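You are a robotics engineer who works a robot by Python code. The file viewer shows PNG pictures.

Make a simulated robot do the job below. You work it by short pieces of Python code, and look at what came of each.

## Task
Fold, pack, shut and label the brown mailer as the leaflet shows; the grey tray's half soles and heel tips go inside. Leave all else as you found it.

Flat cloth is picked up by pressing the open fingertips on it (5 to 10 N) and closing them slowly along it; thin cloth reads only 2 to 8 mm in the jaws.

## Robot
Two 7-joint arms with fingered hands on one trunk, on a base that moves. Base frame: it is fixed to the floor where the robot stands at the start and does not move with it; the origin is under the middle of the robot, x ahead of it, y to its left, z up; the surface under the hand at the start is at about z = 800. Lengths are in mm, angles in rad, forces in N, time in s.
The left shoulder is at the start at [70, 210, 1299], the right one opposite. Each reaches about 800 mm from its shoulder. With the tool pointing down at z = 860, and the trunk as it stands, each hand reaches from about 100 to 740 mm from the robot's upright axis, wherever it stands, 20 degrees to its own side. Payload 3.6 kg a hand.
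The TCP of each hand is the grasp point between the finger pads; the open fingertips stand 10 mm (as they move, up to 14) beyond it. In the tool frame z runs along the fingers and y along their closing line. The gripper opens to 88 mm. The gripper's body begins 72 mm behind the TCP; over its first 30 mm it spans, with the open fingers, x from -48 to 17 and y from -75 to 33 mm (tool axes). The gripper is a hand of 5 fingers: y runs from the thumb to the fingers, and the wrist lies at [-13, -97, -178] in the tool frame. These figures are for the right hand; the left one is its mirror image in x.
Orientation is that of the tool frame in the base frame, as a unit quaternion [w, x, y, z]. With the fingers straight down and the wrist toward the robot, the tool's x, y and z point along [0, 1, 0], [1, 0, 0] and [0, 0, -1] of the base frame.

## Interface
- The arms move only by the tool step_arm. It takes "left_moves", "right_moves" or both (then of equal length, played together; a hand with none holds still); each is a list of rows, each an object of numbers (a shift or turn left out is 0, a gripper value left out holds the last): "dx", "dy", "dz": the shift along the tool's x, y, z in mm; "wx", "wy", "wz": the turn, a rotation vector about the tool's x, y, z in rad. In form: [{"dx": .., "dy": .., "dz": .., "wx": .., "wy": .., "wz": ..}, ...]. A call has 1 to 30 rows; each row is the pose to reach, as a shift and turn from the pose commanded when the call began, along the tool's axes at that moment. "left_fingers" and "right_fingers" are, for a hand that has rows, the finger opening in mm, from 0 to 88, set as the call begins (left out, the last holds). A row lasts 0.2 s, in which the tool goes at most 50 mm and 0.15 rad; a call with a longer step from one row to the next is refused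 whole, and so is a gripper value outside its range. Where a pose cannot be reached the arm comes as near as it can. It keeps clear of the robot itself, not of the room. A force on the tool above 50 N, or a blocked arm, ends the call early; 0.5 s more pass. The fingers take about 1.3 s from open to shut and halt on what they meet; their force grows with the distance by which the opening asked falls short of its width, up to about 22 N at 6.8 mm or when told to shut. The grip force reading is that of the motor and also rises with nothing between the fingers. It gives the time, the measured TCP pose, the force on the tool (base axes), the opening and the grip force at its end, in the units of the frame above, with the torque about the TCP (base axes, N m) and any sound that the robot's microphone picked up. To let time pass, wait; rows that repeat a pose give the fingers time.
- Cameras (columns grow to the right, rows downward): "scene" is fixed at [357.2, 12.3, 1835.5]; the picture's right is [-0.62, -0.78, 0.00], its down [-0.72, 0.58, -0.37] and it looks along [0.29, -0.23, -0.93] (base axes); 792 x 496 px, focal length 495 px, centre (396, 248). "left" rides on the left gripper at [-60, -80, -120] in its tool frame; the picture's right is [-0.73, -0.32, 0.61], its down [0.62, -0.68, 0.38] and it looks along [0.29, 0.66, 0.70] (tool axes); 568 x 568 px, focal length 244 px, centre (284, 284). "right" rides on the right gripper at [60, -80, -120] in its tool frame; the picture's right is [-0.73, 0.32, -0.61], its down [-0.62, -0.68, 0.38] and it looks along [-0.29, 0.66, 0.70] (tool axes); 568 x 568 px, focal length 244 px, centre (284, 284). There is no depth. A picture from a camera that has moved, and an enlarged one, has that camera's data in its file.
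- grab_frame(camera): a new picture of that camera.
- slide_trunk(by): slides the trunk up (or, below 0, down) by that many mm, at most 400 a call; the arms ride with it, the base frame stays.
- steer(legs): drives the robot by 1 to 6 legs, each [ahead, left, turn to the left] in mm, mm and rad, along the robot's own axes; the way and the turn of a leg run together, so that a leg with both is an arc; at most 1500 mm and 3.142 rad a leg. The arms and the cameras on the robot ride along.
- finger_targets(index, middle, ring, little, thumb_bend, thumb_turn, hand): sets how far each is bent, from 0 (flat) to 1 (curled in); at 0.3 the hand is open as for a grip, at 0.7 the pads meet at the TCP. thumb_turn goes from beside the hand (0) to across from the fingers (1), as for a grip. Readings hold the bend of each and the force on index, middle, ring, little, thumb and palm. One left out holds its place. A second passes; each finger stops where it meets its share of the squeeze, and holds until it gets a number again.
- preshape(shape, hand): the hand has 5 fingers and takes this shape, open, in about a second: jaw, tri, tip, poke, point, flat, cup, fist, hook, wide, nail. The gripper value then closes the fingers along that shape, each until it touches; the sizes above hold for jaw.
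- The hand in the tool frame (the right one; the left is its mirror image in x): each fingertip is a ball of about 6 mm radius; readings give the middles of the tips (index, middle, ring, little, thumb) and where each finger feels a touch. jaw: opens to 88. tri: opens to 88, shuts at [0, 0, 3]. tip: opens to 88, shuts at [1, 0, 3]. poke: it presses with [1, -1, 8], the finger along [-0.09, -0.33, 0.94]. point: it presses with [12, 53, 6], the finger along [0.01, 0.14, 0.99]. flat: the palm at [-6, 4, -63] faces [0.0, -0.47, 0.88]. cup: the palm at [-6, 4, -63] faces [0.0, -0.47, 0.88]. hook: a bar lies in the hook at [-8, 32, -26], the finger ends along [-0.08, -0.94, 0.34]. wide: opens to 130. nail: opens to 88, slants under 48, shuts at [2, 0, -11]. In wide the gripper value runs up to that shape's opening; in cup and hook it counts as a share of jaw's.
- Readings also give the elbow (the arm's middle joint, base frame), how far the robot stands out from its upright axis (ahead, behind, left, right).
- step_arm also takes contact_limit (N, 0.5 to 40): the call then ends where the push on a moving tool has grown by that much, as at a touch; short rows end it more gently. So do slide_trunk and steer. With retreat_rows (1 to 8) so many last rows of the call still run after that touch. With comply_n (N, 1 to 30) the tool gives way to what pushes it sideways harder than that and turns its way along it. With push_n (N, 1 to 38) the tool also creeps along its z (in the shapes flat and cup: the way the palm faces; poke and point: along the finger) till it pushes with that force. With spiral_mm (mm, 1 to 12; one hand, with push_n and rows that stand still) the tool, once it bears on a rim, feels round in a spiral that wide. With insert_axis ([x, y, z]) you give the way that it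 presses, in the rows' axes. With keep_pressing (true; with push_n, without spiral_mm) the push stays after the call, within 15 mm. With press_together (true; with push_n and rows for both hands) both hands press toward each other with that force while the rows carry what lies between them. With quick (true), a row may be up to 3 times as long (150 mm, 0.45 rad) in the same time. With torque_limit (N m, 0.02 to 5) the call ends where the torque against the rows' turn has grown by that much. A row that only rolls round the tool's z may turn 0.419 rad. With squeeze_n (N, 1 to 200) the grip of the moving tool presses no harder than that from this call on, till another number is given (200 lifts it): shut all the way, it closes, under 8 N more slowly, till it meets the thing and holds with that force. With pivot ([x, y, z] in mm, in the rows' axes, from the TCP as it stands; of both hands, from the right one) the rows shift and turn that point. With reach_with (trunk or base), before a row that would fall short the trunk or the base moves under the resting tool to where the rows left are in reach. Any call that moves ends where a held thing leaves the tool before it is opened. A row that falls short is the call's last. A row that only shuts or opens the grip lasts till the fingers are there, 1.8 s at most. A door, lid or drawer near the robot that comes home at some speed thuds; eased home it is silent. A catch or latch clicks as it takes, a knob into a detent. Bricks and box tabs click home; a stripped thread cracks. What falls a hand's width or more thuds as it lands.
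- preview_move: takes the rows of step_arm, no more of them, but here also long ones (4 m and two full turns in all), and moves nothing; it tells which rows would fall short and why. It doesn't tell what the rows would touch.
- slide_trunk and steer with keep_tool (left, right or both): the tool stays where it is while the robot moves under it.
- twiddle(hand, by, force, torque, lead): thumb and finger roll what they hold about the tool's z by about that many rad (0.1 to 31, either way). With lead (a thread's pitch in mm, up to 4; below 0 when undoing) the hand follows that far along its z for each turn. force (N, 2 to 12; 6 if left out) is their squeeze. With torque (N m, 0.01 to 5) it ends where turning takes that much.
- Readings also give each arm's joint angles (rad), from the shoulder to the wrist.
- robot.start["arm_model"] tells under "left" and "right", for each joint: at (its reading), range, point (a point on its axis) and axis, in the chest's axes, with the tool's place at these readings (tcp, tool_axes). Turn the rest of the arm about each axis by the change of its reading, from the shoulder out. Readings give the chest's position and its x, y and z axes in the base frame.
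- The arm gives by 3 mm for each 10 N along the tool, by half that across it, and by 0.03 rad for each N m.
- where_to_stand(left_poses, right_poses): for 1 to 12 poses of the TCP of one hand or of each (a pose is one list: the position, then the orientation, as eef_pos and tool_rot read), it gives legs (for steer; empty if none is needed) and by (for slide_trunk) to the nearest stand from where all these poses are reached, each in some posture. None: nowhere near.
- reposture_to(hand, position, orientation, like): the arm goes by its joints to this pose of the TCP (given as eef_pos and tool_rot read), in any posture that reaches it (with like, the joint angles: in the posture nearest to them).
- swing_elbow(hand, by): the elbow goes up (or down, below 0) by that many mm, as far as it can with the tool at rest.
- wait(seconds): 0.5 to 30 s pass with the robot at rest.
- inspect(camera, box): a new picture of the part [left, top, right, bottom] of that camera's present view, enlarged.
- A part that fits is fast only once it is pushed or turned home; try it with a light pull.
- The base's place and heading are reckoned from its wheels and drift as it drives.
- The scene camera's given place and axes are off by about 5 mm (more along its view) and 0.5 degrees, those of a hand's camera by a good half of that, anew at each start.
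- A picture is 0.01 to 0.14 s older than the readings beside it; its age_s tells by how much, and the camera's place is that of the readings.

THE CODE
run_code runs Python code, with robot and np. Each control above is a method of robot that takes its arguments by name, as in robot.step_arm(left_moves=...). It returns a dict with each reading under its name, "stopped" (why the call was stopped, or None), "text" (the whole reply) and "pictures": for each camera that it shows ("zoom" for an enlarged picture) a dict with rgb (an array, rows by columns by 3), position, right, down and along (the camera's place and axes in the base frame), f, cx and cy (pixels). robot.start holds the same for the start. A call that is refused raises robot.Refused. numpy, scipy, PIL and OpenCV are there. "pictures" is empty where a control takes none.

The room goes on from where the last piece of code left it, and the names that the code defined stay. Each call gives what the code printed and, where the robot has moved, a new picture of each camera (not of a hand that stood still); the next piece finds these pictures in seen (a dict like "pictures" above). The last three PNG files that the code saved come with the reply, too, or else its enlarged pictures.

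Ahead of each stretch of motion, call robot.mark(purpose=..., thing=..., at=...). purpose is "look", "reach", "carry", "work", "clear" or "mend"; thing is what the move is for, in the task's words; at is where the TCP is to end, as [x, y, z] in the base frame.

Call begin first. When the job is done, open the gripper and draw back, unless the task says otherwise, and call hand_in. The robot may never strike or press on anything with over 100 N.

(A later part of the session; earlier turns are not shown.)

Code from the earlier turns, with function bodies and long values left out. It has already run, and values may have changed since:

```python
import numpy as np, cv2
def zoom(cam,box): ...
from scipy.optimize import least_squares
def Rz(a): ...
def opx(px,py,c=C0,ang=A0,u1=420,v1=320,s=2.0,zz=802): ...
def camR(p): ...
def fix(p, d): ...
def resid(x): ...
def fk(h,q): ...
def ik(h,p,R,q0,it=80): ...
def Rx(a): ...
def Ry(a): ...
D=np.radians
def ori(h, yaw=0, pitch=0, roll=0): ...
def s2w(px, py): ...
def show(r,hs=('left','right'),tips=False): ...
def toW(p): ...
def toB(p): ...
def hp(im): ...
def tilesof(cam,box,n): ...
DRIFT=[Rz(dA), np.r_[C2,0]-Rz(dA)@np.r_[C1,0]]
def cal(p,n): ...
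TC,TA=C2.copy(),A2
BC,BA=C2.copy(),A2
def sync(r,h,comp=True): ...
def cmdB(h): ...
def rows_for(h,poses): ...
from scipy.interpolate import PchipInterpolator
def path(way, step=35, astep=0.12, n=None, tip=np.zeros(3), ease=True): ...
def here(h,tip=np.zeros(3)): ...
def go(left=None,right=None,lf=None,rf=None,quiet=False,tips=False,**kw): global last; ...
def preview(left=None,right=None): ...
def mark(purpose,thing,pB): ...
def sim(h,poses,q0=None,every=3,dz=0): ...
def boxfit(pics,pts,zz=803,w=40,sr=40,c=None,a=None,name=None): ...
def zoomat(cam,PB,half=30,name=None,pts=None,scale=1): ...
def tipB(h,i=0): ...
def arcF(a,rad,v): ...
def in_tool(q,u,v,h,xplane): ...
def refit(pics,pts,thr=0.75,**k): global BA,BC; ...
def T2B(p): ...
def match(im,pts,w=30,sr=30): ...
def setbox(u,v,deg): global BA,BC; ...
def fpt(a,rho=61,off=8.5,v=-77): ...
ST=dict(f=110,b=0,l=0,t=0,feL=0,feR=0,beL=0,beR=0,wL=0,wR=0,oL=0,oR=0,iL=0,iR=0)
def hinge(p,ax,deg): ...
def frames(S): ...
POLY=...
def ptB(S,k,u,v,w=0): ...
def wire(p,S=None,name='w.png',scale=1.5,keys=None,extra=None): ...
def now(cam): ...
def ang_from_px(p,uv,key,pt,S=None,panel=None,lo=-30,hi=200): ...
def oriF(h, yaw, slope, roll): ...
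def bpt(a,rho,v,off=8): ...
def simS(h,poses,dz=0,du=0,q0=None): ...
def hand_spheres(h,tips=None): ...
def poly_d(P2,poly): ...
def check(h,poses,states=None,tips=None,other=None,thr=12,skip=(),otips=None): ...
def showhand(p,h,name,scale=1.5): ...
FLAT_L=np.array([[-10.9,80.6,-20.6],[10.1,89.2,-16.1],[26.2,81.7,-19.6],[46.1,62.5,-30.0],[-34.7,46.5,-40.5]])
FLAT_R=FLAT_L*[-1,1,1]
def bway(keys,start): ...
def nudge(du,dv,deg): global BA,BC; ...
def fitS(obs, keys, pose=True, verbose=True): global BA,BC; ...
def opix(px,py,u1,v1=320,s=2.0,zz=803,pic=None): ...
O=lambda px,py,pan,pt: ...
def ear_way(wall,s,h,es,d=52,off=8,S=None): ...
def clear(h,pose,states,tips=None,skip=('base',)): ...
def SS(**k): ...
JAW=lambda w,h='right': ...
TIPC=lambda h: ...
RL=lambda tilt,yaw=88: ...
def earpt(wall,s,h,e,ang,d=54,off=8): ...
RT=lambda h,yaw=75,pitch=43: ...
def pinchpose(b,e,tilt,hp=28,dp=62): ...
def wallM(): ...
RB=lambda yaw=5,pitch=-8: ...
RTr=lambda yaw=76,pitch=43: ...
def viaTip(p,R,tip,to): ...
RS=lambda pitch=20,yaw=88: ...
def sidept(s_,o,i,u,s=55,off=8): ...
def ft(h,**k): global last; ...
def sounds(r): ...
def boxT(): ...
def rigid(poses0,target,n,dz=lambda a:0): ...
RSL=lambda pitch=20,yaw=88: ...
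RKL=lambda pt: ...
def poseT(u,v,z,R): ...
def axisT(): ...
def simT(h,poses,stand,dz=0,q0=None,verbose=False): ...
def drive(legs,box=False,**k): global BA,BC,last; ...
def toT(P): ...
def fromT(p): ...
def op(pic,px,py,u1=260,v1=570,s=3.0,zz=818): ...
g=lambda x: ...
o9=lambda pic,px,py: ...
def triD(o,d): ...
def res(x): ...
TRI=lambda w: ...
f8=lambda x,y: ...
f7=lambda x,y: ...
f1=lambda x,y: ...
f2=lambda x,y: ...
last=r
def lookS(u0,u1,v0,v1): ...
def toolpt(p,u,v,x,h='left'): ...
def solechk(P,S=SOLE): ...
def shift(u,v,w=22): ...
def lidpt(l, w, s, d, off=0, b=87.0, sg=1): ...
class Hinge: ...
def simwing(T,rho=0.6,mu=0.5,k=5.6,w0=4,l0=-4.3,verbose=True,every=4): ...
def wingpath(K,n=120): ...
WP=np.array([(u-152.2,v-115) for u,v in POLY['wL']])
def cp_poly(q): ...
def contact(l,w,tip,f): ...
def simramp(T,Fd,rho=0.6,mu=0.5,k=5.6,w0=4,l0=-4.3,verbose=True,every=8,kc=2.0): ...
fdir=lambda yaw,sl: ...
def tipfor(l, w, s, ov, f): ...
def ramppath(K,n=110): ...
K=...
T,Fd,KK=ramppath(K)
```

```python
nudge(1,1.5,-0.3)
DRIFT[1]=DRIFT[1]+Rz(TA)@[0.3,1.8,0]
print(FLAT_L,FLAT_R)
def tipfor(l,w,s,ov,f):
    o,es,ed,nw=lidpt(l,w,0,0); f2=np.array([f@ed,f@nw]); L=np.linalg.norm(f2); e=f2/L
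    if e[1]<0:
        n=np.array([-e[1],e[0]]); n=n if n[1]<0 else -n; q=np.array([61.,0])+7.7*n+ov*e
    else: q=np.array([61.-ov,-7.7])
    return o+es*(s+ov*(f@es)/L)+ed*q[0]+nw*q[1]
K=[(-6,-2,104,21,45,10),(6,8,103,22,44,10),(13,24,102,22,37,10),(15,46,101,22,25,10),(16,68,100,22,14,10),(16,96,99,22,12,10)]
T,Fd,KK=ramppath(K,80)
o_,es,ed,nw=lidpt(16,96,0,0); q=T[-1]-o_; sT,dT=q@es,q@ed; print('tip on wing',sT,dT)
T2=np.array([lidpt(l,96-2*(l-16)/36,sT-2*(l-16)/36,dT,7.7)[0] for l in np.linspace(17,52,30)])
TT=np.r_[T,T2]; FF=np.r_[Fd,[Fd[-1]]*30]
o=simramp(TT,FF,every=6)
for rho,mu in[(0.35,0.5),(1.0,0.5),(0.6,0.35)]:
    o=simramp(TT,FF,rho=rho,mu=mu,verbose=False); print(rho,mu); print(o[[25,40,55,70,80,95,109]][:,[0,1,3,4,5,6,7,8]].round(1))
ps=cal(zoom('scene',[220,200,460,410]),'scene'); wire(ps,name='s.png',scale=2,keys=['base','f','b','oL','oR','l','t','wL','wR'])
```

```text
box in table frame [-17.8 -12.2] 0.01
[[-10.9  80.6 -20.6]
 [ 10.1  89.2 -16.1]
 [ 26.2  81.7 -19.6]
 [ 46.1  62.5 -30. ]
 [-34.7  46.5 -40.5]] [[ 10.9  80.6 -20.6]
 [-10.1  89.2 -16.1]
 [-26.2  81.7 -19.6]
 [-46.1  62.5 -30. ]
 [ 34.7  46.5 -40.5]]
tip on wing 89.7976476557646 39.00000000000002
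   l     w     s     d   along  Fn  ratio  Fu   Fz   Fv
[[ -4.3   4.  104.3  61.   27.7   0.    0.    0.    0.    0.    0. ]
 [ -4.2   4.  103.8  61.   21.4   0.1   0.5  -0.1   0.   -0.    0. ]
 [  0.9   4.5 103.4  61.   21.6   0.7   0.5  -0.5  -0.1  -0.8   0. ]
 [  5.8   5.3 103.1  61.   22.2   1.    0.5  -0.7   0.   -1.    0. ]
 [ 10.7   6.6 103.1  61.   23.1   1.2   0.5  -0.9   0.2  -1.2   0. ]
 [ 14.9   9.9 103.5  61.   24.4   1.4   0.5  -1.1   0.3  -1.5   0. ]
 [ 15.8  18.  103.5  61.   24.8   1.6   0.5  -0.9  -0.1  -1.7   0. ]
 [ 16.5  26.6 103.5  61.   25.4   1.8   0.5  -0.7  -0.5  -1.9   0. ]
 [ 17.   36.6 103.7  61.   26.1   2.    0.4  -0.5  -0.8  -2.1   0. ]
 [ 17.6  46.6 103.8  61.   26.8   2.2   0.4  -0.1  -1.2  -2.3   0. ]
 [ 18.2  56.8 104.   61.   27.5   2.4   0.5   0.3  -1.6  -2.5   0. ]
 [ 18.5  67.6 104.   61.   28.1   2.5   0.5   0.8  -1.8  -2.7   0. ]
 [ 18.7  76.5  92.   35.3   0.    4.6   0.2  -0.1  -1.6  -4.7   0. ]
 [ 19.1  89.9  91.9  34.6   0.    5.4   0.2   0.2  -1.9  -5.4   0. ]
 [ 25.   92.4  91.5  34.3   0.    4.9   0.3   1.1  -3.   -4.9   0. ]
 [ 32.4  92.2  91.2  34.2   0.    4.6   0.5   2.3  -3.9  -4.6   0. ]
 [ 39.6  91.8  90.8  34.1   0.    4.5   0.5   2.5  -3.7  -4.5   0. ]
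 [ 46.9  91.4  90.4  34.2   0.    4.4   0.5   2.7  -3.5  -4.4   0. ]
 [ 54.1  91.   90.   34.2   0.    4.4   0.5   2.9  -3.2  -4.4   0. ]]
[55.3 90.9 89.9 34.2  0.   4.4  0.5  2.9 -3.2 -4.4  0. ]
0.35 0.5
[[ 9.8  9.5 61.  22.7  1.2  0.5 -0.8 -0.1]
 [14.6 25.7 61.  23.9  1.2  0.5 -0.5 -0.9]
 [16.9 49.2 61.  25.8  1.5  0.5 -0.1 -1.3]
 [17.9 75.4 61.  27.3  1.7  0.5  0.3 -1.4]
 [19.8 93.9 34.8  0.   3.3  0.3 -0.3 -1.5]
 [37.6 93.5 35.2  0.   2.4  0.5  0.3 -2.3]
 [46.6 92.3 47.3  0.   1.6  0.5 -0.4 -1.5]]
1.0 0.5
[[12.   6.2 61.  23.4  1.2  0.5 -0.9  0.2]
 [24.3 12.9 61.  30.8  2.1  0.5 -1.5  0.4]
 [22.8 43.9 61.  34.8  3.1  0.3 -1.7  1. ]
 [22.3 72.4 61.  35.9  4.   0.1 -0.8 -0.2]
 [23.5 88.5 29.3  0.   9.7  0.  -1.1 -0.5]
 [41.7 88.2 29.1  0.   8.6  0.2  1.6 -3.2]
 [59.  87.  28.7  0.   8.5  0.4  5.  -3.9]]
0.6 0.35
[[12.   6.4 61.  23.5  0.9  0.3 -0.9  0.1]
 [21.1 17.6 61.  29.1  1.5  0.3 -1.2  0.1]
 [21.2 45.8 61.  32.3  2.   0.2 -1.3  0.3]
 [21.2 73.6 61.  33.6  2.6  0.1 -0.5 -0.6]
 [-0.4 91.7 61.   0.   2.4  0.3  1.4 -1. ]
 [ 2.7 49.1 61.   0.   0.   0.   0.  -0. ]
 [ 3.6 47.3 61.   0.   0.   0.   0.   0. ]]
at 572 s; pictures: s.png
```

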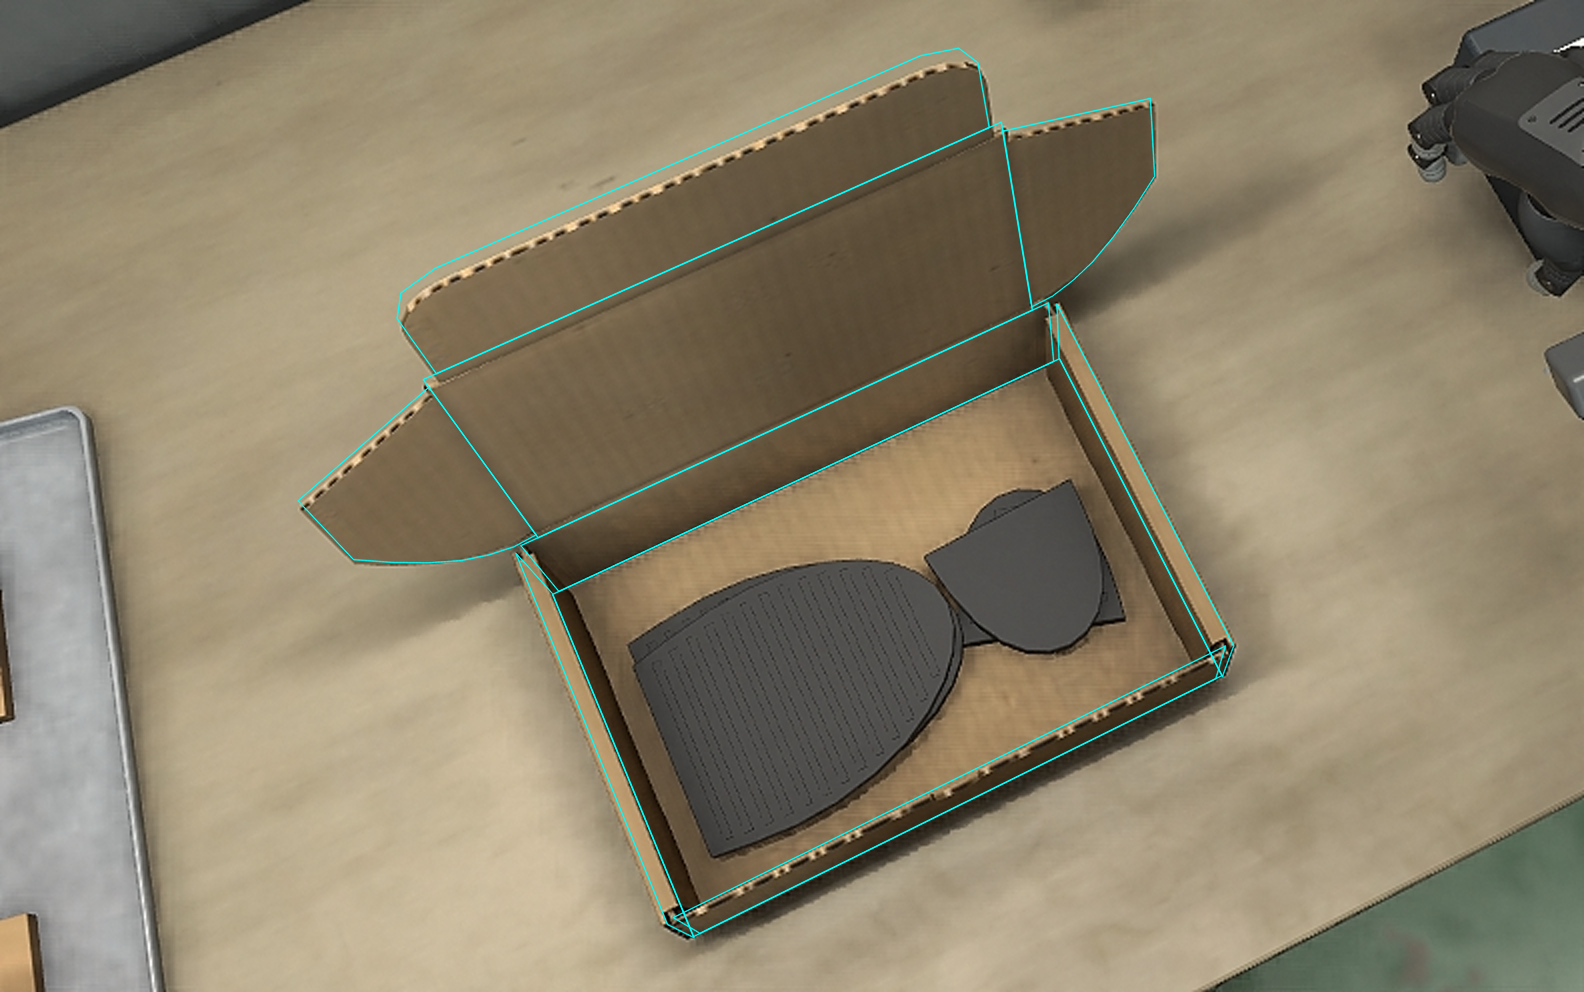

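```python
nudge(-1,0,0); ST.update(l=-3.6,t=1.5)
K=[(-7,-4,103,21,45,10),(6,8,103,22,44,10),(13,24,102.5,22,37,10),(15,46,102,22,25,10),(16,68,101.5,22,14,10),(16,96,101,22,12,10)]
T,Fd,KK=ramppath(K,22)
FL={'left':np.array(FLAT_L),'right':np.array(FLAT_R)}
def hp(h,t,yaw,sl):
    R=oriF(h,yaw-2,sl,0); p=np.array(t)*[1,1 if h=='left' else -1,1]; return (p-R@FL[h][0],R)
WF={h:[hp(h,t,k[4],k[5]) for t,k in zip(T,KK)] for h in FL}
SF=[SS(l=max(k[0],-3.6),wL=max(k[1],8),wR=max(k[1],1)) for k in KK]
o_,es,ed,nw=lidpt(16,96,0,0); q=T[-1]-o_; sT,dT=q@es,q@ed
Ls=np.linspace(18,50,12)
WC={h:[hp(h,lidpt(l,96-2*(l-16)/36,sT,dT,7.7)[0],12,10) for l in Ls] for h in FL}; SC=[SS(l=l,wL=95,wR=95) for l in Ls]
print(T[[0,5,10,15,21]].round())
for h in FL:
    oh='left' if h=='right' else 'right'
    check(h,WF[h]+WC[h],states=SF+SC,tips=FL[h],other=WF[oh]+WC[oh],otips=FL[oh],thr=30)
pre={h:(WF[h][0][0]+[5,45*(1 if h=='left' else -1),0],WF[h][0][1]) for h in FL}
for h in FL:
    print(h,pre[h][0].round()); sim(h,path([here(h),pre[h]])+WF[h]+WC[h],every=6)
```

```text
box in table frame [-18.8 -12.2] 0.01
[[127. 167. 968.]
 [ 97. 166. 971.]
 [ 67. 163. 966.]
 [ 41. 151. 958.]
 [ 26. 119. 953.]]
left 34 rows: {'l': (27.8, 21, 'middle tip'), 'wL': (-2.2, 0, 'thumb tip'), 'oL': (25.8, 33, 'index tip'), 'sL': (25.3, 33, 'index tip'), 'iL': (25.3, 33, 'index tip')}
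right 34 rows: {'l': (27.8, 21, 'middle tip'), 'wR': (-1.8, 33, 'thumb tip'), 'oR': (25.8, 33, 'index tip'), 'sR': (25.3, 33, 'index tip'), 'iR': (25.3, 33, 'index tip')}
left [ 88. 268. 924.]
0 [ 0.83  1.33 -1.73  1.88  0.03 -0.38  1.37] 0.0 0.0 elb [-282.  536. 1209.] wr [-120.  409. 1001.]
6 [ 1.04  1.19 -1.65  1.79  1.28 -0.13 -0.05] 0.0 0.0 elb [-235.  519. 1207.] wr [ -25.  381. 1056.]
12 [ 0.61  1.12 -1.13  1.93  0.92 -0.34  0.14] 0.0 0.0 elb [-254.  510. 1158.] wr [ -42.  330. 1066.]
18 [ 0.22  1.1  -0.8   2.12  0.46 -0.49  0.51] 0.0 0.0 elb [-300.  508. 1129.] wr [ -97.  309. 1060.]
24 [-0.09  0.81 -0.68  2.31 -0.16 -0.93  0.89] 0.0 0.0 elb [-351.  455. 1055.] wr [-167.  228. 1051.]
30 [-0.26  0.5  -0.59  2.31 -0.32 -1.01  0.7 ] 0.0 0.0 elb [-400.  376. 1006.] wr [-187.  180. 1045.]
36 [-0.35  0.5  -0.59  2.28 -0.41 -0.93  0.75] 0.0 0.0 elb [-424.  377. 1011.] wr [-208.  180. 1023.]
41 [-0.35  0.55 -0.65  2.23 -0.5  -0.88  0.88] 0.0 0.0 elb [-424.  389. 1018.] wr [-219.  181. 1000.]
right [  88. -268.  924.]
0 [-0.08  0.46  0.25  2.08 -2.47  1.38  2.95] 0.1 0.0 elb [-344. -319. 1008.] wr [ -74. -326. 1120.]
6 [ 0.04  0.81 -0.09  1.7  -1.75  0.87  2.41] 0.0 0.0 elb [-312. -397. 1070.] wr [ -20. -372. 1069.]
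12 [-0.03  0.79 -0.12  1.85 -1.84  0.82  2.49] 0.0 0.0 elb [-328. -392. 1062.] wr [ -42. -330. 1066.]
18 [-0.23  0.44  0.18  2.04 -2.12  1.03  2.5 ] 0.0 0.0 elb [-384. -312. 1006.] wr [ -97. -309. 1060.]
24 [-0.38 -0.14  0.27  2.29 -2.63  1.08  2.51] 0.1 0.0 elb [-439. -141.  987.] wr [-167. -228. 1050.]
30 [-0.48 -0.32  0.18  2.34 -2.82  0.97  2.51] 0.1 0.0 elb [-462.  -86. 1007.] wr [-187. -180. 1045.]
36 [-0.57 -0.33  0.19  2.31 -2.74  0.88  2.43] 0.1 0.0 elb [-484.  -84. 1018.] wr [-208. -180. 1023.]
41 [-0.61 -0.32  0.2   2.25 -2.67  0.8   2.37] 0.1 0.0 elb [-495.  -85. 1023.] wr [-219. -181. 1000.]
at 572 s; pictures: none, as the robot has not moved
```

```python
for h in FL: FL[h][4]=[0,-50,1]
for h in FL:
    oh='left' if h=='right' else 'right'
    check(h,WF[h]+WC[h],states=SF+SC,tips=FL[h],other=WF[oh]+WC[oh],otips=FL[oh],thr=35)
def fkB(h,q):
    Rc=np.array(last['chest axes']).T; pc=np.array(last['chest position']); pp,RR,pts,axs=fk(h,q)
    return toB(Rc@pp+pc),Rz(-BA)@Rc@RR,np.array([toB(Rc@x+pc) for x in pts])
wp=(pre['right'][0]+[-15,-15,35],pre['right'][1])
qn=sim('right',[wp]*3,q0=np.array([0.9,1.1,-1.5,1.9,1.0,-0.3,0.1]))
q0=np.array(last['right_joint angles'])
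J=[fkB('right',q0+(qn-q0)*a) for a in np.linspace(0,1,13)]
for j in J: print(j[0].round(),j[2][3].round(),j[2][5].round())
check('right',[(j[0],j[1]) for j in J],thr=90)
sim('right',path([wp,pre['right']])+WF['right']+WC['right'],q0=qn,every=6)
```

```text
left 34 rows: {'f': (24.7, 23, 'thumb tip'), 'l': (27.8, 21, 'middle tip'), 'feL': (25.7, 23, 'thumb tip'), 'wL': (-0.8, 18, 'index'), 'oL': (21.4, 23, 'thumb tip'), 'sL': (23.0, 22, 'thumb tip'), 'iL': (25.3, 33, 'index tip')}
right 34 rows: {'f': (24.7, 23, 'thumb tip'), 'l': (27.8, 21, 'middle tip'), 'feR': (25.7, 23, 'thumb tip'), 'wR': (-0.8, 18, 'index'), 'oR': (21.4, 23, 'thumb tip'), 'sR': (23.0, 22, 'thumb tip'), 'iR': (25.3, 33, 'index tip')}
0 [ 0.67  1.35 -1.12  1.74  2.19 -0.38 -1.05] 0.0 0.0 elb [-282. -469. 1216.] wr [ -26. -392. 1098.]
2 [ 0.35  1.29 -0.72  1.74  1.99 -0.47 -0.93] 0.0 0.0 elb [-294. -465. 1191.] wr [ -26. -392. 1098.]
[  15. -290.  949.] [-348. -320. 1008.] [ -80. -320. 1126.]
[  33. -223.  974.] [-336. -336. 1018.] [ -66. -314. 1127.]
[  38. -168. 1012.] [-326. -352. 1029.] [ -54. -308. 1127.]
[  40. -133. 1058.] [-317. -367. 1041.] [ -44. -304. 1126.]
[  49. -119. 1103.] [-309. -381. 1054.] [ -35. -303. 1123.]
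[  68. -126. 1138.] [-302. -395. 1069.] [ -28. -304. 1120.]
[  98. -148. 1153.] [-296. -407. 1084.] [ -23. -307. 1116.]
[ 129. -179. 1142.] [-292. -419. 1101.] [ -19. -314. 1112.]
[ 152. -212. 1109.] [-289. -430. 1118.] [ -17. -323. 1108.]
[ 158. -241. 1062.] [-288. -441. 1135.] [ -16. -336. 1104.]
[ 143. -263. 1013.] [-288. -450. 1154.] [ -18. -352. 1101.]
[ 112. -277.  976.] [-290. -458. 1172.] [ -21. -371. 1098.]
[  73. -283.  959.] [-294. -465. 1191.] [ -26. -392. 1098.]
right 13 rows: {'dispenser': (61.0, 12, 'thumb tip'), 'stand': (42.5, 9, 'ring tip'), 'l': (44.4, 2, 'middle'), 't': (33.9, 3, 'ring tip'), 'wR': (25.5, 2, 'ring tip')}
0 [ 0.27  1.21 -0.6   1.71  1.88 -0.52 -0.88] 0.0 0.0 elb [-294. -457. 1167.] wr [ -21. -388. 1087.]
6 [ 0.15  1.06 -0.49  1.82  1.47 -0.53 -0.58] 0.0 0.0 elb [-301. -437. 1125.] wr [ -35. -331. 1065.]
12 [-0.04  1.17 -0.46  2.01  1.1  -0.37 -0.15] 0.0 0.0 elb [-329. -453. 1147.] wr [ -86. -315. 1062.]
18 [-0.39  0.85 -0.22  2.26  0.24 -0.66  0.5 ] 0.0 0.0 elb [-401. -403. 1079.] wr [-157. -245. 1052.]
24 [-0.34  0.73 -0.43  2.34 -0.18 -0.89  0.8 ] 0.0 0.0 elb [-404. -373. 1049.] wr [-184. -179. 1047.]
30 [-0.33  0.85 -0.57  2.32 -0.35 -0.86  1.04] 0.0 0.0 elb [-396. -397. 1070.] wr [-205. -180. 1027.]
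36 [-0.29  0.91 -0.71  2.25 -0.5  -0.84  1.23] 0.0 0.0 elb [-388. -406. 1079.] wr [-219. -181. 1000.]
at 572 s; pictures: none, as the robot has not moved
```

```python
Rc=np.array(last['chest axes']).T; pc=np.array(last['chest position'])
for off in([-15,-15,35],[-60,-40,40],[-90,-50,40],[-60,-80,50]):
  for qs in([0.04,0.81,-0.09,1.7,1.39,-0.87,-0.73],[0.7,1.3,-1.2,1.9,1.5,-0.3,-0.4]):
    wp=(pre['right'][0]+off,pre['right'][1])
    qn,e1,e2,_=ik('right',Rc.T@(toW(wp[0])-pc),Rc.T@Rz(BA)@wp[1],np.array(qs),14)
    J=[fkB('right',q0+(qn-q0)*a) for a in np.linspace(0,1,25)]
    print(off,qn.round(2),round(e1,1),'dev',max(np.linalg.norm(j[0]-(J[0][0]+(J[-1][0]-J[0][0])*np.clip((j[0]-J[0][0])@(J[-1][0]-J[0][0])/np.sum((J[-1][0]-J[0][0])**2),0,1))) for j in J).round())
    check('right',[(j[0],j[1]) for j in J],thr=70)
```

```text
[-15, -15, 35] [ 0.02  0.87 -0.01  1.74  1.51 -0.92 -0.8 ] 0.0 dev 206.0
right 25 rows: {'dispenser': (54.7, 23, 'thumb tip'), 'stand': (42.5, 17, 'middle tip'), 'l': (58.2, 5, 'index tip'), 't': (53.6, 6, 'index tip'), 'wR': (27.5, 4, 'middle tip')}
[-15, -15, 35] [ 0.61  1.34 -1.05  1.74  2.16 -0.39 -1.03] 0.0 dev 271.0
right 25 rows: {'dispenser': (61.0, 24, 'thumb tip'), 'stand': (41.9, 18, 'little tip'), 'l': (33.2, 4, 'ring tip'), 't': (28.2, 5, 'little tip'), 'wR': (16.4, 3, 'little tip')}
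[-60, -40, 40] [-0.24  0.95  0.17  1.83  1.63 -0.89 -0.86] 0.0 dev 203.0
right 25 rows: {'dispenser': (49.5, 23, 'thumb tip'), 't': (69.4, 6, 'index tip'), 'wR': (34.8, 4, 'middle tip')}
[-60, -40, 40] [ 0.45  1.51 -1.    1.83  2.52 -0.34 -1.37] 0.0 dev 280.0
right 25 rows: {'dispenser': (52.6, 24, 'thumb tip'), 'l': (43.0, 4, 'little tip'), 't': (44.0, 5, 'little tip'), 'wR': (23.9, 3, 'little tip')}
[-90, -50, 40] [-0.41  0.95  0.31  1.89  1.69 -0.88 -0.91] 0.0 dev 203.0
right 25 rows: {'dispenser': (48.1, 23, 'thumb tip'), 'wR': (40.7, 4, 'middle tip')}
[-90, -50, 40] [ 0.42  1.61 -1.06  1.89  2.85 -0.32 -1.69] 0.0 dev 284.0
right 25 rows: {'dispenser': (49.3, 23, 'thumb tip'), 'l': (48.1, 4, 'little tip'), 't': (48.1, 4, 'little tip'), 'wR': (29.9, 3, 'little tip')}
[-60, -80, 50] [-0.24  0.98  0.25  1.74  1.74 -0.96 -0.97] 0.0 dev 196.0
right 25 rows: {'dispenser': (55.2, 23, 'thumb tip'), 'wR': (37.8, 4, 'index tip')}
[-60, -80, 50] [ 0.43  1.55 -0.96  1.74  2.69 -0.46 -1.53] 0.0 dev 264.0
right 25 rows: {'dispenser': (52.7, 22, 'thumb tip'), 'stand': (58.3, 17, 'ring tip'), 'l': (43.5, 4, 'ring tip'), 't': (41.4, 5, 'little tip'), 'wR': (23.1, 3, 'little tip')}
at 572 s; pictures: none, as the robot has not moved
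```

```python
for off,pit in(([-40,-60,45],18),([-40,-60,55],30),([-30,-50,60],38)):
  wp=(pre['right'][0]+off,ori('right',36,pit))
  Pw=path([here('right'),wp]); qa=sim('right',Pw,every=50)
  for qs in(qa+[0,0,0,0,np.pi,-2*qa[5],-np.pi],):
    qn,e1,e2,_=ik('right',Rc.T@(toW(wp[0])-pc),Rc.T@Rz(BA)@wp[1],np.array(qs),14)
    J=[fkB('right',qa+(qn-qa)*a) for a in np.linspace(0,1,25)]
    print(off,qn.round(2),round(e1,1),'dev',max(np.linalg.norm(j[0]-J[0][0]) for j in J).round(),'zmin',min(j[0][2] for j in J).round())
    check('right',[(j[0],j[1]) for j in J],thr=120)
```

```text
0 [-0.1   0.48  0.27  2.09 -2.45  1.37  2.96] 0.1 0.0 elb [-348. -325. 1011.] wr [ -79. -332. 1124.]
6 [-0.21  1.    0.13  1.8  -1.55  0.79  2.4 ] 0.0 0.0 elb [-356. -437. 1116.] wr [ -63. -424. 1108.]
[-40, -60, 45] [-0.21  1.    0.13  1.8   1.59 -0.79 -0.74] 0.0 dev 156.0 zmin 968.0
right 25 rows: {'dispenser': (53.6, 23, 'thumb tip'), 'stand': (70.2, 13, 'middle tip'), 'wR': (106.0, 2, 'index tip')}
0 [-0.1   0.46  0.29  2.1  -2.45  1.37  2.95] 0.1 0.0 elb [-351. -319. 1007.] wr [ -82. -332. 1123.]
7 [-0.3   0.92  0.23  1.77 -1.28  0.71  2.1 ] 0.0 0.0 elb [-376. -424. 1099.] wr [ -84. -439. 1084.]
[-40, -60, 55] [-0.3   0.92  0.23  1.77  1.86 -0.71 -1.04] 0.0 dev 141.0 zmin 970.0
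right 25 rows: {'dispenser': (50.8, 22, 'thumb tip'), 'stand': (90.1, 12, 'middle tip')}
0 [-0.1   0.44  0.29  2.1  -2.46  1.37  2.94] 0.1 0.0 elb [-350. -315. 1005.] wr [ -83. -331. 1122.]
8 [-0.26  0.83  0.23  1.74 -1.15  0.7   1.92] 0.0 0.0 elb [-376. -408. 1079.] wr [ -85. -437. 1064.]
[-30, -50, 60] [-0.26  0.83  0.23  1.74  1.99 -0.7  -1.22] 0.0 dev 139.0 zmin 965.0
right 25 rows: {'dispenser': (43.7, 21, 'thumb tip'), 'stand': (89.7, 12, 'index tip'), 'wR': (115.7, 0, 'index tip')}
at 572 s; pictures: none, as the robot has not moved
```

```python
sync(last,'left'); sync(last,'right'); c=here('left')
wpR=(pre['right'][0]+[-40,-45,50],ori('right',38,18))
wpL=(pre['left'][0]+[-5,10,5],pre['left'][1])
A=[(c[0]+[0,0,z],c[1]) for z in(0,0.5,4)]
PL=A+path([A[-1],(c[0]+[0,0,32],c[1]),(c[0]+[55,-45,85],ori('left',30,10)),wpL],step=28)
PR=path([here('right'),wpR],n=len(PL))
check('left',PL,tips=JAW(40,'left'),thr=30); check('right',PR,thr=60); preview(left=PL,right=PR)
mark('reach','lid wings',wpL[0])
r=go(PL,PR,lf=40,squeeze_n=200)
```

```text
left 13 rows: {'table': (6.4, 0, 'index tip'), 'tray': (-19.6, 0, 'index tip')}
right 13 rows: {'dispenser': (59.9, 8, 'thumb tip')}
every row is in reach
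left fingertips at the last pose, as now bent (base frame): [[721.0, 199.0, 926.0], [732.0, 206.0, 929.0], [743.0, 217.0, 929.0], [750.0, 228.0, 940.0], [718.0, 211.0, 924.0]]
right fingertips at the last pose, as now bent (base frame): [[588.0, -349.0, 979.0], [594.0, -362.0, 979.0], [599.0, -375.0, 983.0], [603.0, -387.0, 993.0], [536.0, -381.0, 961.0]]
t=575.6 stopped=None
 left: pB=[ 83.3 278.2 928.2] fB=[ 0.3  0.7 -0.3] w=39.4 ff=[0.1, 0.0, 0.1, 0.1, 0.0, 0.0] q=[ 1.42  1.17 -2.09  1.79  0.13  0.04  1.18]
 right: pB=[  48.5 -314.5  973.4] fB=[ 0.1 -0.7  0.5] w=49.3 ff=[0.0, 0.0, 0.0, 0.1, 0.1, 0.1] q=[-0.09  0.68  0.32  1.84 -1.79  1.16  2.37]
  left joints allow a turn about the tool's z of: [4.887, -2.618]
  right joints allow a turn about the tool's z of: [0.873, -5.061]
at 576 s; pictures: scene, right, left
```

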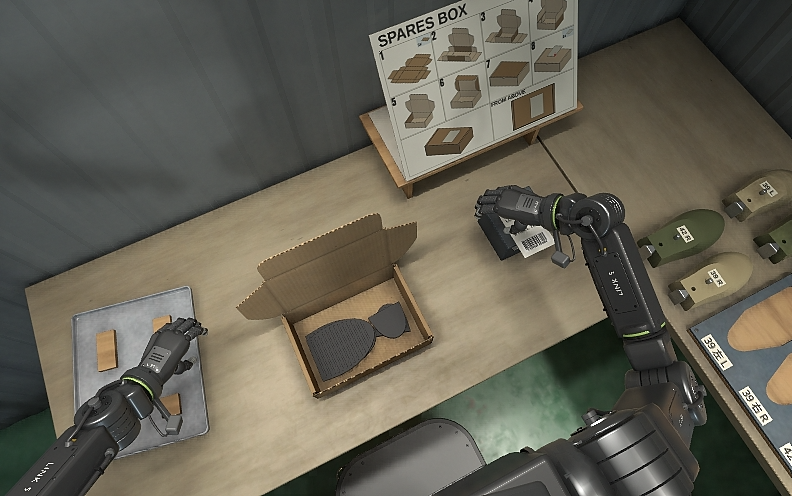

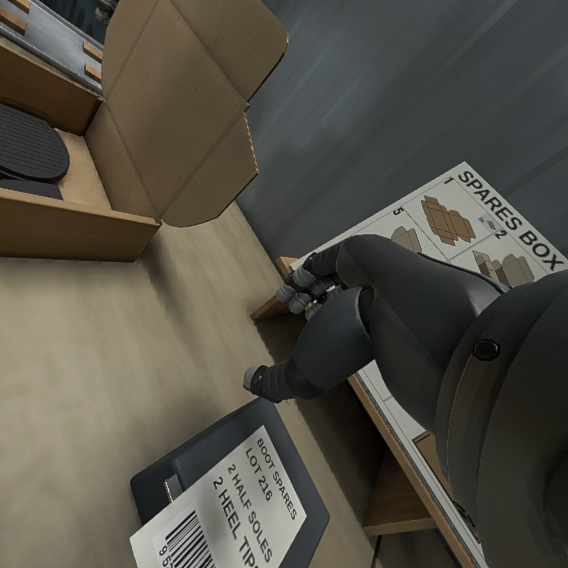

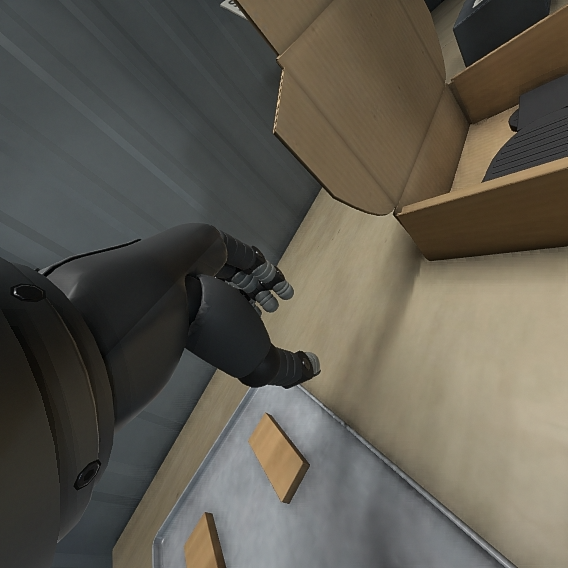

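```python
LABR2=cal(zoom('right',[110,348,330,568]),'right'); LABR2f=now('right')
sync(last,'left'); sync(last,'right')
Rc=np.array(last['chest axes']).T; pc=np.array(last['chest position']); qa=np.array(last['right_joint angles'])
wp=here('right'); cand=[]
for qs in([-0.09,0.68,0.32,1.84,1.35,-1.16,-0.77],[-0.2,1.0,0.1,1.8,1.55,-0.8,-0.74],[0.2,1.3,-0.5,1.8,1.9,-0.5,-0.9]):
    qn,e1,e2,_=ik('right',Rc.T@(toW(wp[0])-pc),Rc.T@Rz(BA)@wp[1],np.array(qs),14); cand.append(qn)
    J=[fkB('right',qa+(qn-qa)*a) for a in np.linspace(0,1,25)]
    print(qn.round(2),round(e1,1),'dev',max(np.linalg.norm(j[0]-J[0][0]) for j in J).round(),'zmin',min(j[0][2] for j in J).round())
    check('right',[(j[0],j[1]) for j in J],thr=120)
```

```text
[-0.09  0.68  0.31  1.83  1.35 -1.16 -0.77] 0.0 dev 222.0 zmin 973.0
right 25 rows: {'dispenser': (58.9, 23, 'thumb tip'), 'stand': (67.5, 15, 'index tip'), 'wR': (93.9, 2, 'index tip')}
[-0.19  1.    0.12  1.83  1.58 -0.81 -0.73] 0.0 dev 197.0 zmin 973.0
right 25 rows: {'dispenser': (60.4, 0, 'thumb tip'), 'stand': (65.0, 16, 'middle tip'), 'wR': (88.1, 2, 'index tip')}
[ 0.    1.43 -0.43  1.83  2.09 -0.37 -0.94] 0.0 dev 196.0 zmin 973.0
right 25 rows: {'dispenser': (60.4, 0, 'thumb tip'), 'stand': (59.6, 16, 'ring tip'), 'l': (114.8, 4, 'index tip'), 't': (107.5, 5, 'index tip'), 'wR': (73.6, 3, 'index tip')}
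at 576 s; pictures: 776_zoom.png
```

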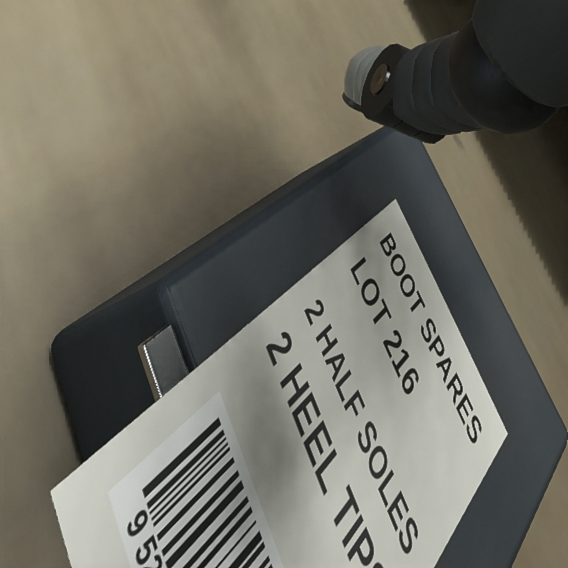

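```python
mark('reach','lid wings',wp[0])
try:
    r=robot.reposture_to(hand='right',position=list(last['right_eef_pos']),orientation=list(last['right_tool_rot']),like=[float(x) for x in cand[1]]); last=r; show(r)
    sync(r,'right')
except robot.Refused as e: print('refused',e)
```

```text
t=579.1 stopped=None
 left: pB=[ 83.5 278.2 927.7] fB=[ 0.4 -0.   0. ] w=39.4 ff=[0.0, 0.1, 0.0, 0.0, 0.0, 0.0] q=[ 1.42  1.17 -2.09  1.78  0.13  0.04  1.18]
 right: pB=[  48.8 -314.   973.7] fB=[-0.3 -0.6  0.1] w=49.3 ff=[0.1, 0.0, 0.0, 0.0, 0.0, 0.0] q=[-0.2   0.99  0.13  1.84  1.57 -0.82 -0.72]
at 579 s; pictures: scene
```

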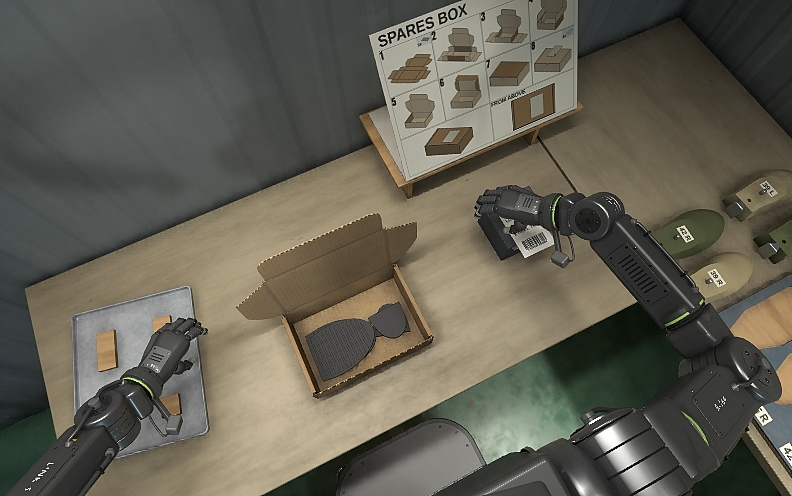

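```python
for h in('left','right'):
    r=ft(h,index=0,middle=0,ring=0,little=0,thumb_bend=0.28,thumb_turn=1); print(h,r[h+'_fingertips'],r[h+'_shape'],r[h+'_bend'])
print(last['left_fingertips'],last['right_fingertips'])
```

```text
left [[-8.4, 70.1, -9.6], [9.5, 75.1, -7.5], [27.6, 73.0, -12.7], [41.4, 56.3, -21.7], [0.4, -51.0, 1.4]] fingers [0.12, 0.12, 0.1, 0.15, 0.25, 0.97]
right [[9.4, 67.8, -7.3], [-9.3, 80.0, -9.9], [-26.7, 76.4, -15.5], [-41.2, 52.5, -18.4], [-0.1, -50.7, 1.1]] fingers [0.14, 0.08, 0.05, 0.23, 0.34, 0.98]
[[-11.1, 80.6, -20.3], [9.4, 88.8, -17.1], [27.2, 82.1, -20.1], [43.9, 62.0, -28.5], [0.4, -51.0, 1.4]] [[9.4, 67.8, -7.3], [-9.3, 80.0, -9.9], [-26.7, 76.4, -15.5], [-41.2, 52.5, -18.4], [-0.1, -50.7, 1.1]]
at 582 s; pictures: scene, right, left
```

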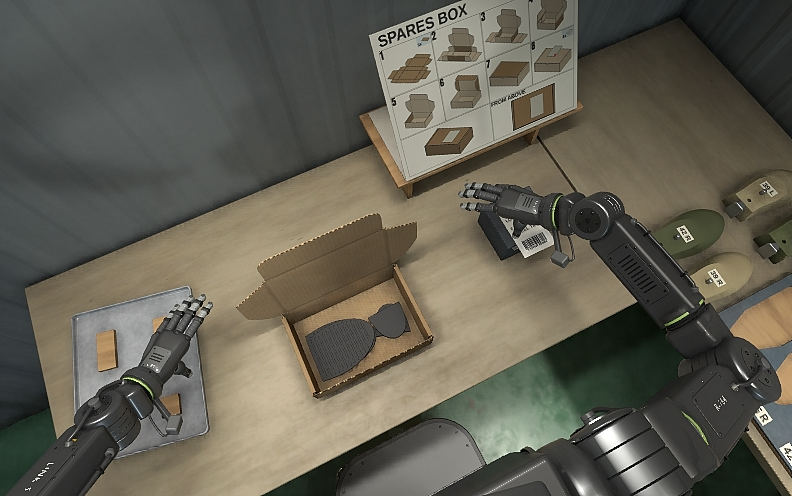

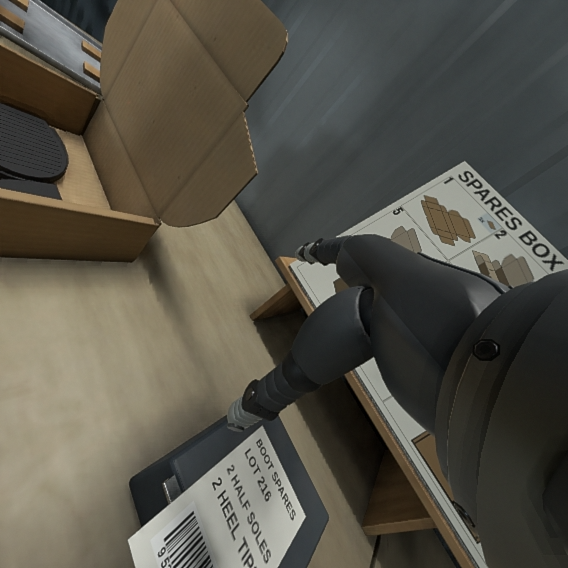

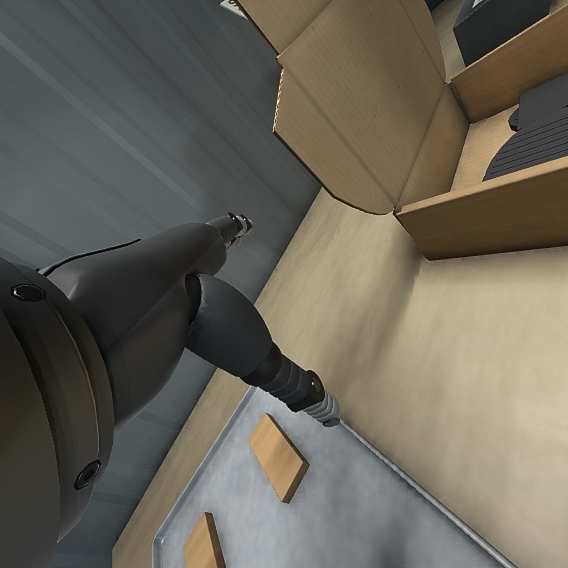

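```python
PL=path([here('left'),pre['left'],WF['left'][0]],step=20)
PR=path([here('right'),(pre['right'][0]+[0,0,12],pre['right'][1]),WF['right'][0]],step=20)
PL=path([here('left'),pre['left'],WF['left'][0]],n=len(PR))
check('left',PL,tips=FL['left'],thr=40); check('right',PR,tips=FL['right'],thr=40)
preview(left=PL+WF['left']+WC['left'],right=PR+WF['right']+WC['right'])
```

```text
left 8 rows: {'wL': (12.1, 7, 'index')}
right 8 rows: {'dispenser': (38.8, 2, 'thumb tip'), 'wR': (7.3, 7, 'index')}
every row is in reach
left fingertips at the last pose, as now bent (base frame): [[600.0, 70.0, 906.0], [615.0, 85.0, 906.0], [615.0, 104.0, 907.0], [601.0, 128.0, 908.0], [493.0, 125.0, 845.0]]
right fingertips at the last pose, as now bent (base frame): [[539.0, -166.0, 889.0], [549.0, -185.0, 896.0], [545.0, -203.0, 901.0], [519.0, -216.0, 895.0], [429.0, -171.0, 845.0]]
at 582 s; pictures: scene
```

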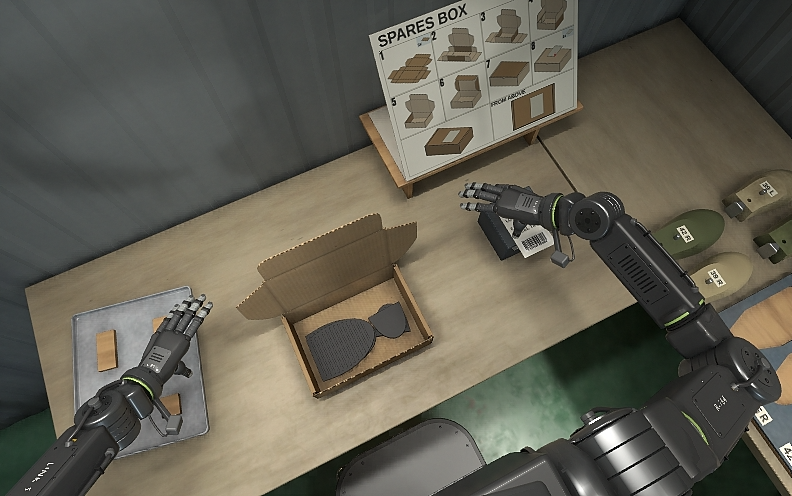

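```python
mark('reach','lid wings',WF['left'][0][0])
r=go(PL,PR,tips=True); print(T[0].round(1),r['right_fingertips'])
def lookL(box=[220,190,470,410],keys=['base','f','b','l','t','wL','wR'],S=None):
    ps=cal(zoom('scene',box),'scene'); wire(ps,S=S,name='s.png',scale=2,keys=keys,extra=[tipB('left'),tipB('right')]); return ps
ps=lookL([190,180,490,410])
```

```text
t=584.1 stopped=None
 left: pB=[ 83.1 221.8 924.4] fB=[-0.8 -0.2  0.2] w=119.2 ff=[0.1, 0.0, 0.0, 0.0, 0.1, 0.0] q=[ 1.32  1.08 -1.97  1.85  0.14 -0.12  1.18]
   tipsB=[(126.8, 165.7, 968.9), (147.2, 174.7, 968.4), (154.1, 192.7, 969.1), (151.2, 218.8, 975.2), (48.4, 254.9, 907.1)]
 right: pB=[  83.8 -223.4  922.6] fB=[-0.1  0.3  0.9] w=120.5 ff=[0.1, 0.0, 0.1, 0.1, 0.0, 0.0] q=[ 0.08  0.81 -0.21  1.76  1.35 -0.8  -0.68]
   tipsB=[(129.5, -167.6, 968.5), (148.2, -175.8, 965.0), (155.0, -193.9, 967.1), (151.4, -221.9, 971.5), (48.8, -256.1, 906.0)]
  left joints allow a turn about the tool's z of: [5.061, -1.396]
  right joints allow a turn about the tool's z of: [1.571, -2.793]
[127.2 166.7 968.2] [[9.7, 82.1, -21.7], [-9.0, 88.8, -15.9], [-26.9, 82.4, -20.2], [-44.9, 63.1, -31.1], [-0.1, -50.7, 1.1]]
at 584 s; pictures: scene, right, left, s.png
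```

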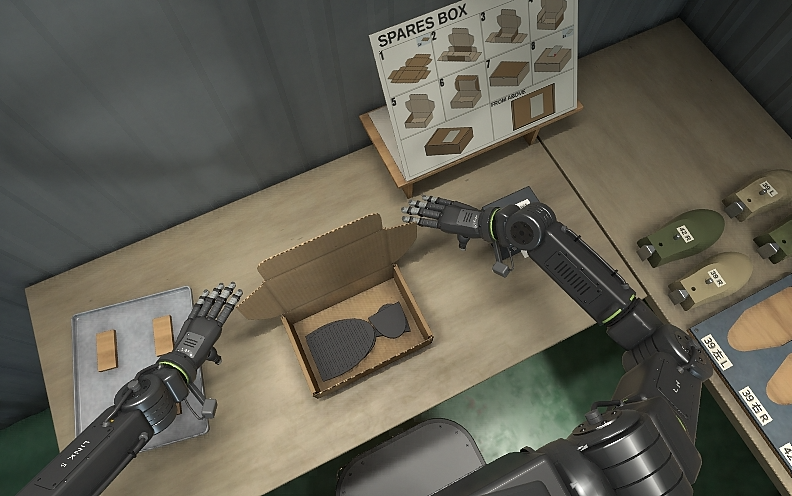

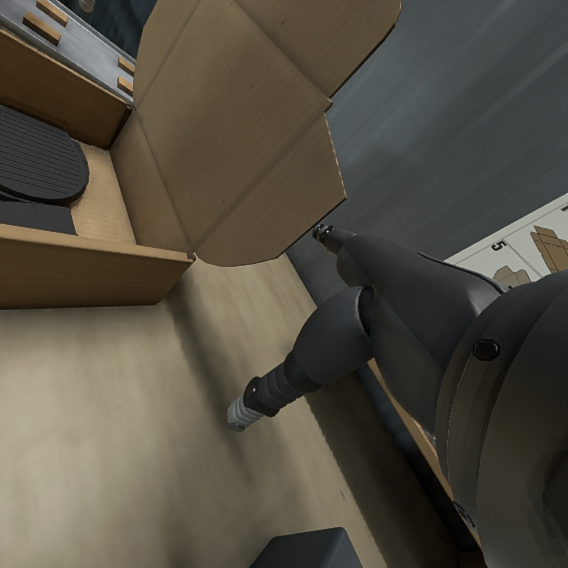

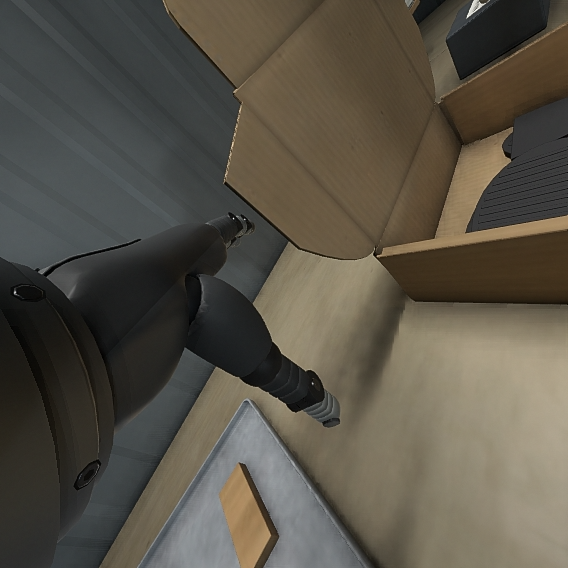

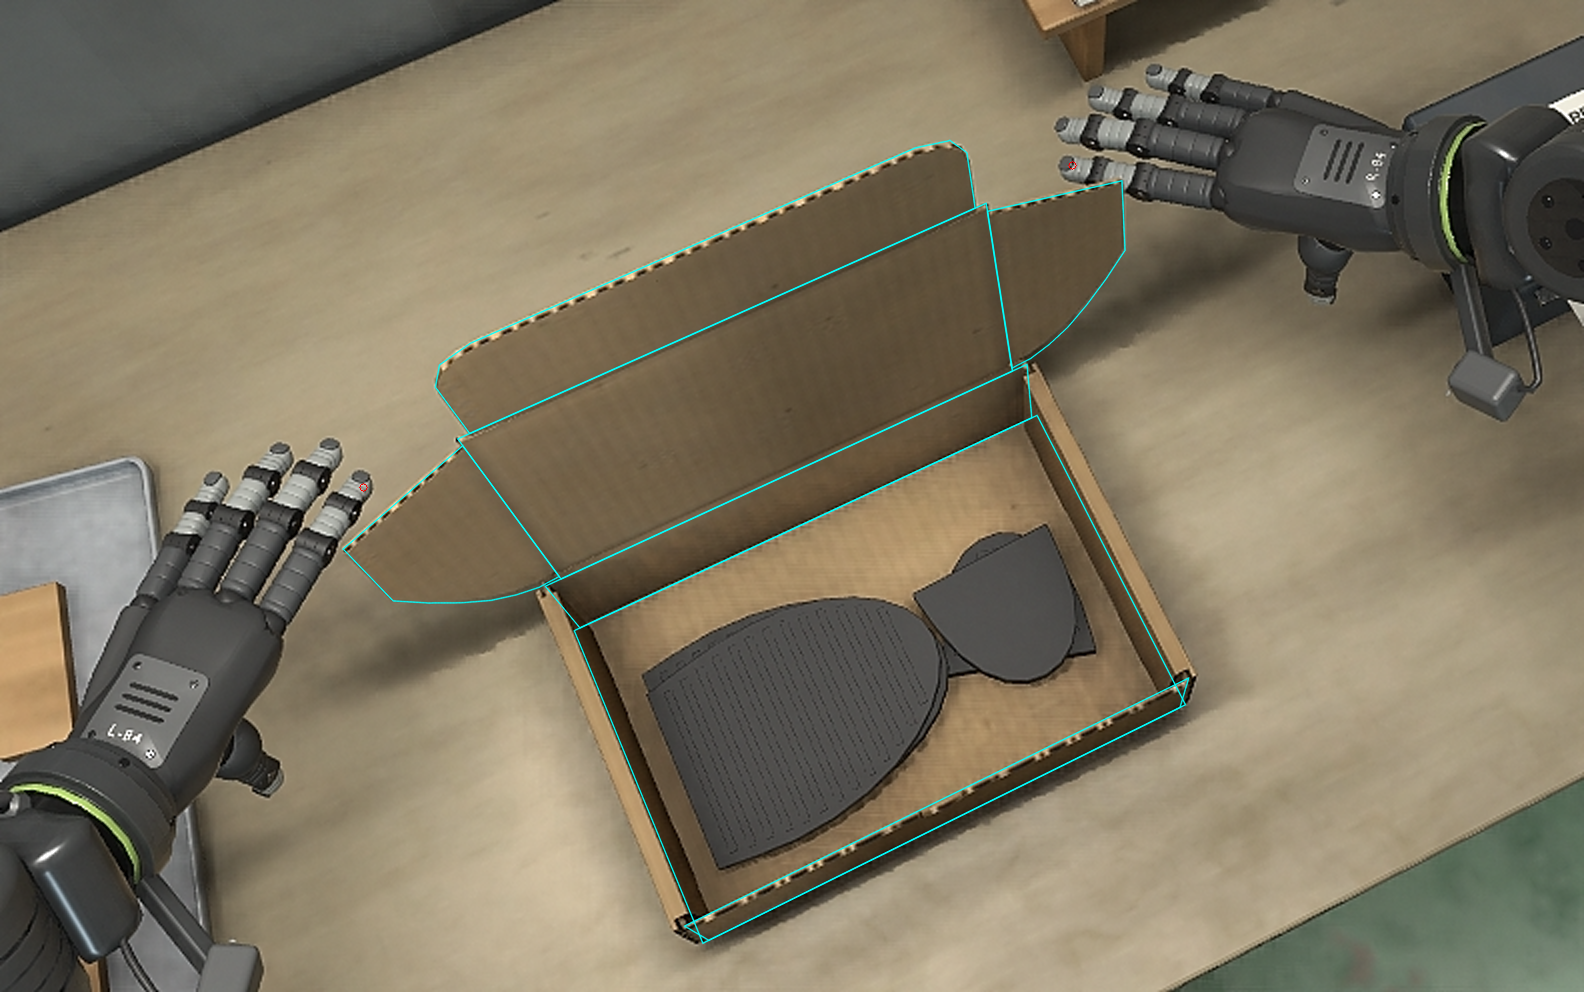

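```python
print(KK[[8,11,14,17,21],:2].round())
mark('work','lid wings',WF['left'][-1][0])
r=go(WF['left'][1:14],WF['right'][1:14])
ST.update(l=KK[13,0]+2,wL=KK[13,1]-3,wR=KK[13,1]-3); ps=lookL([190,200,490,430])
```

```text
[[10. 15.]
 [14. 28.]
 [15. 46.]
 [16. 65.]
 [16. 96.]]
t=587.3 stopped=None
 left: pB=[ -8.5 198.6 917. ] fB=[ 0.2  2.9 -1.3] w=122.7 ff=[3.7, 0.0, 0.0, 0.1, 0.1, 0.0] q=[ 0.86  1.17 -1.68  2.24 -0.23 -0.71  1.47]
 right: pB=[  -7.9 -198.8  917.1] fB=[ 0.4 -2.3  1.8] w=115.7 ff=[3.4, 0.0, 0.0, 0.0, 0.0, 0.1] q=[-0.39  0.65  0.01  2.19  0.73 -0.74 -0.14]
  left_touch: [[-16.5, 55.8, -40.9], None, None, None, None]
  right_touch: [[11.1, 57.4, -39.1], None, None, None, None]
  left joints allow a turn about the tool's z of: [1.047, -0.698]
  right joints allow a turn about the tool's z of: [1.047, -4.538]
at 588 s; pictures: scene, right, left, s.png
```

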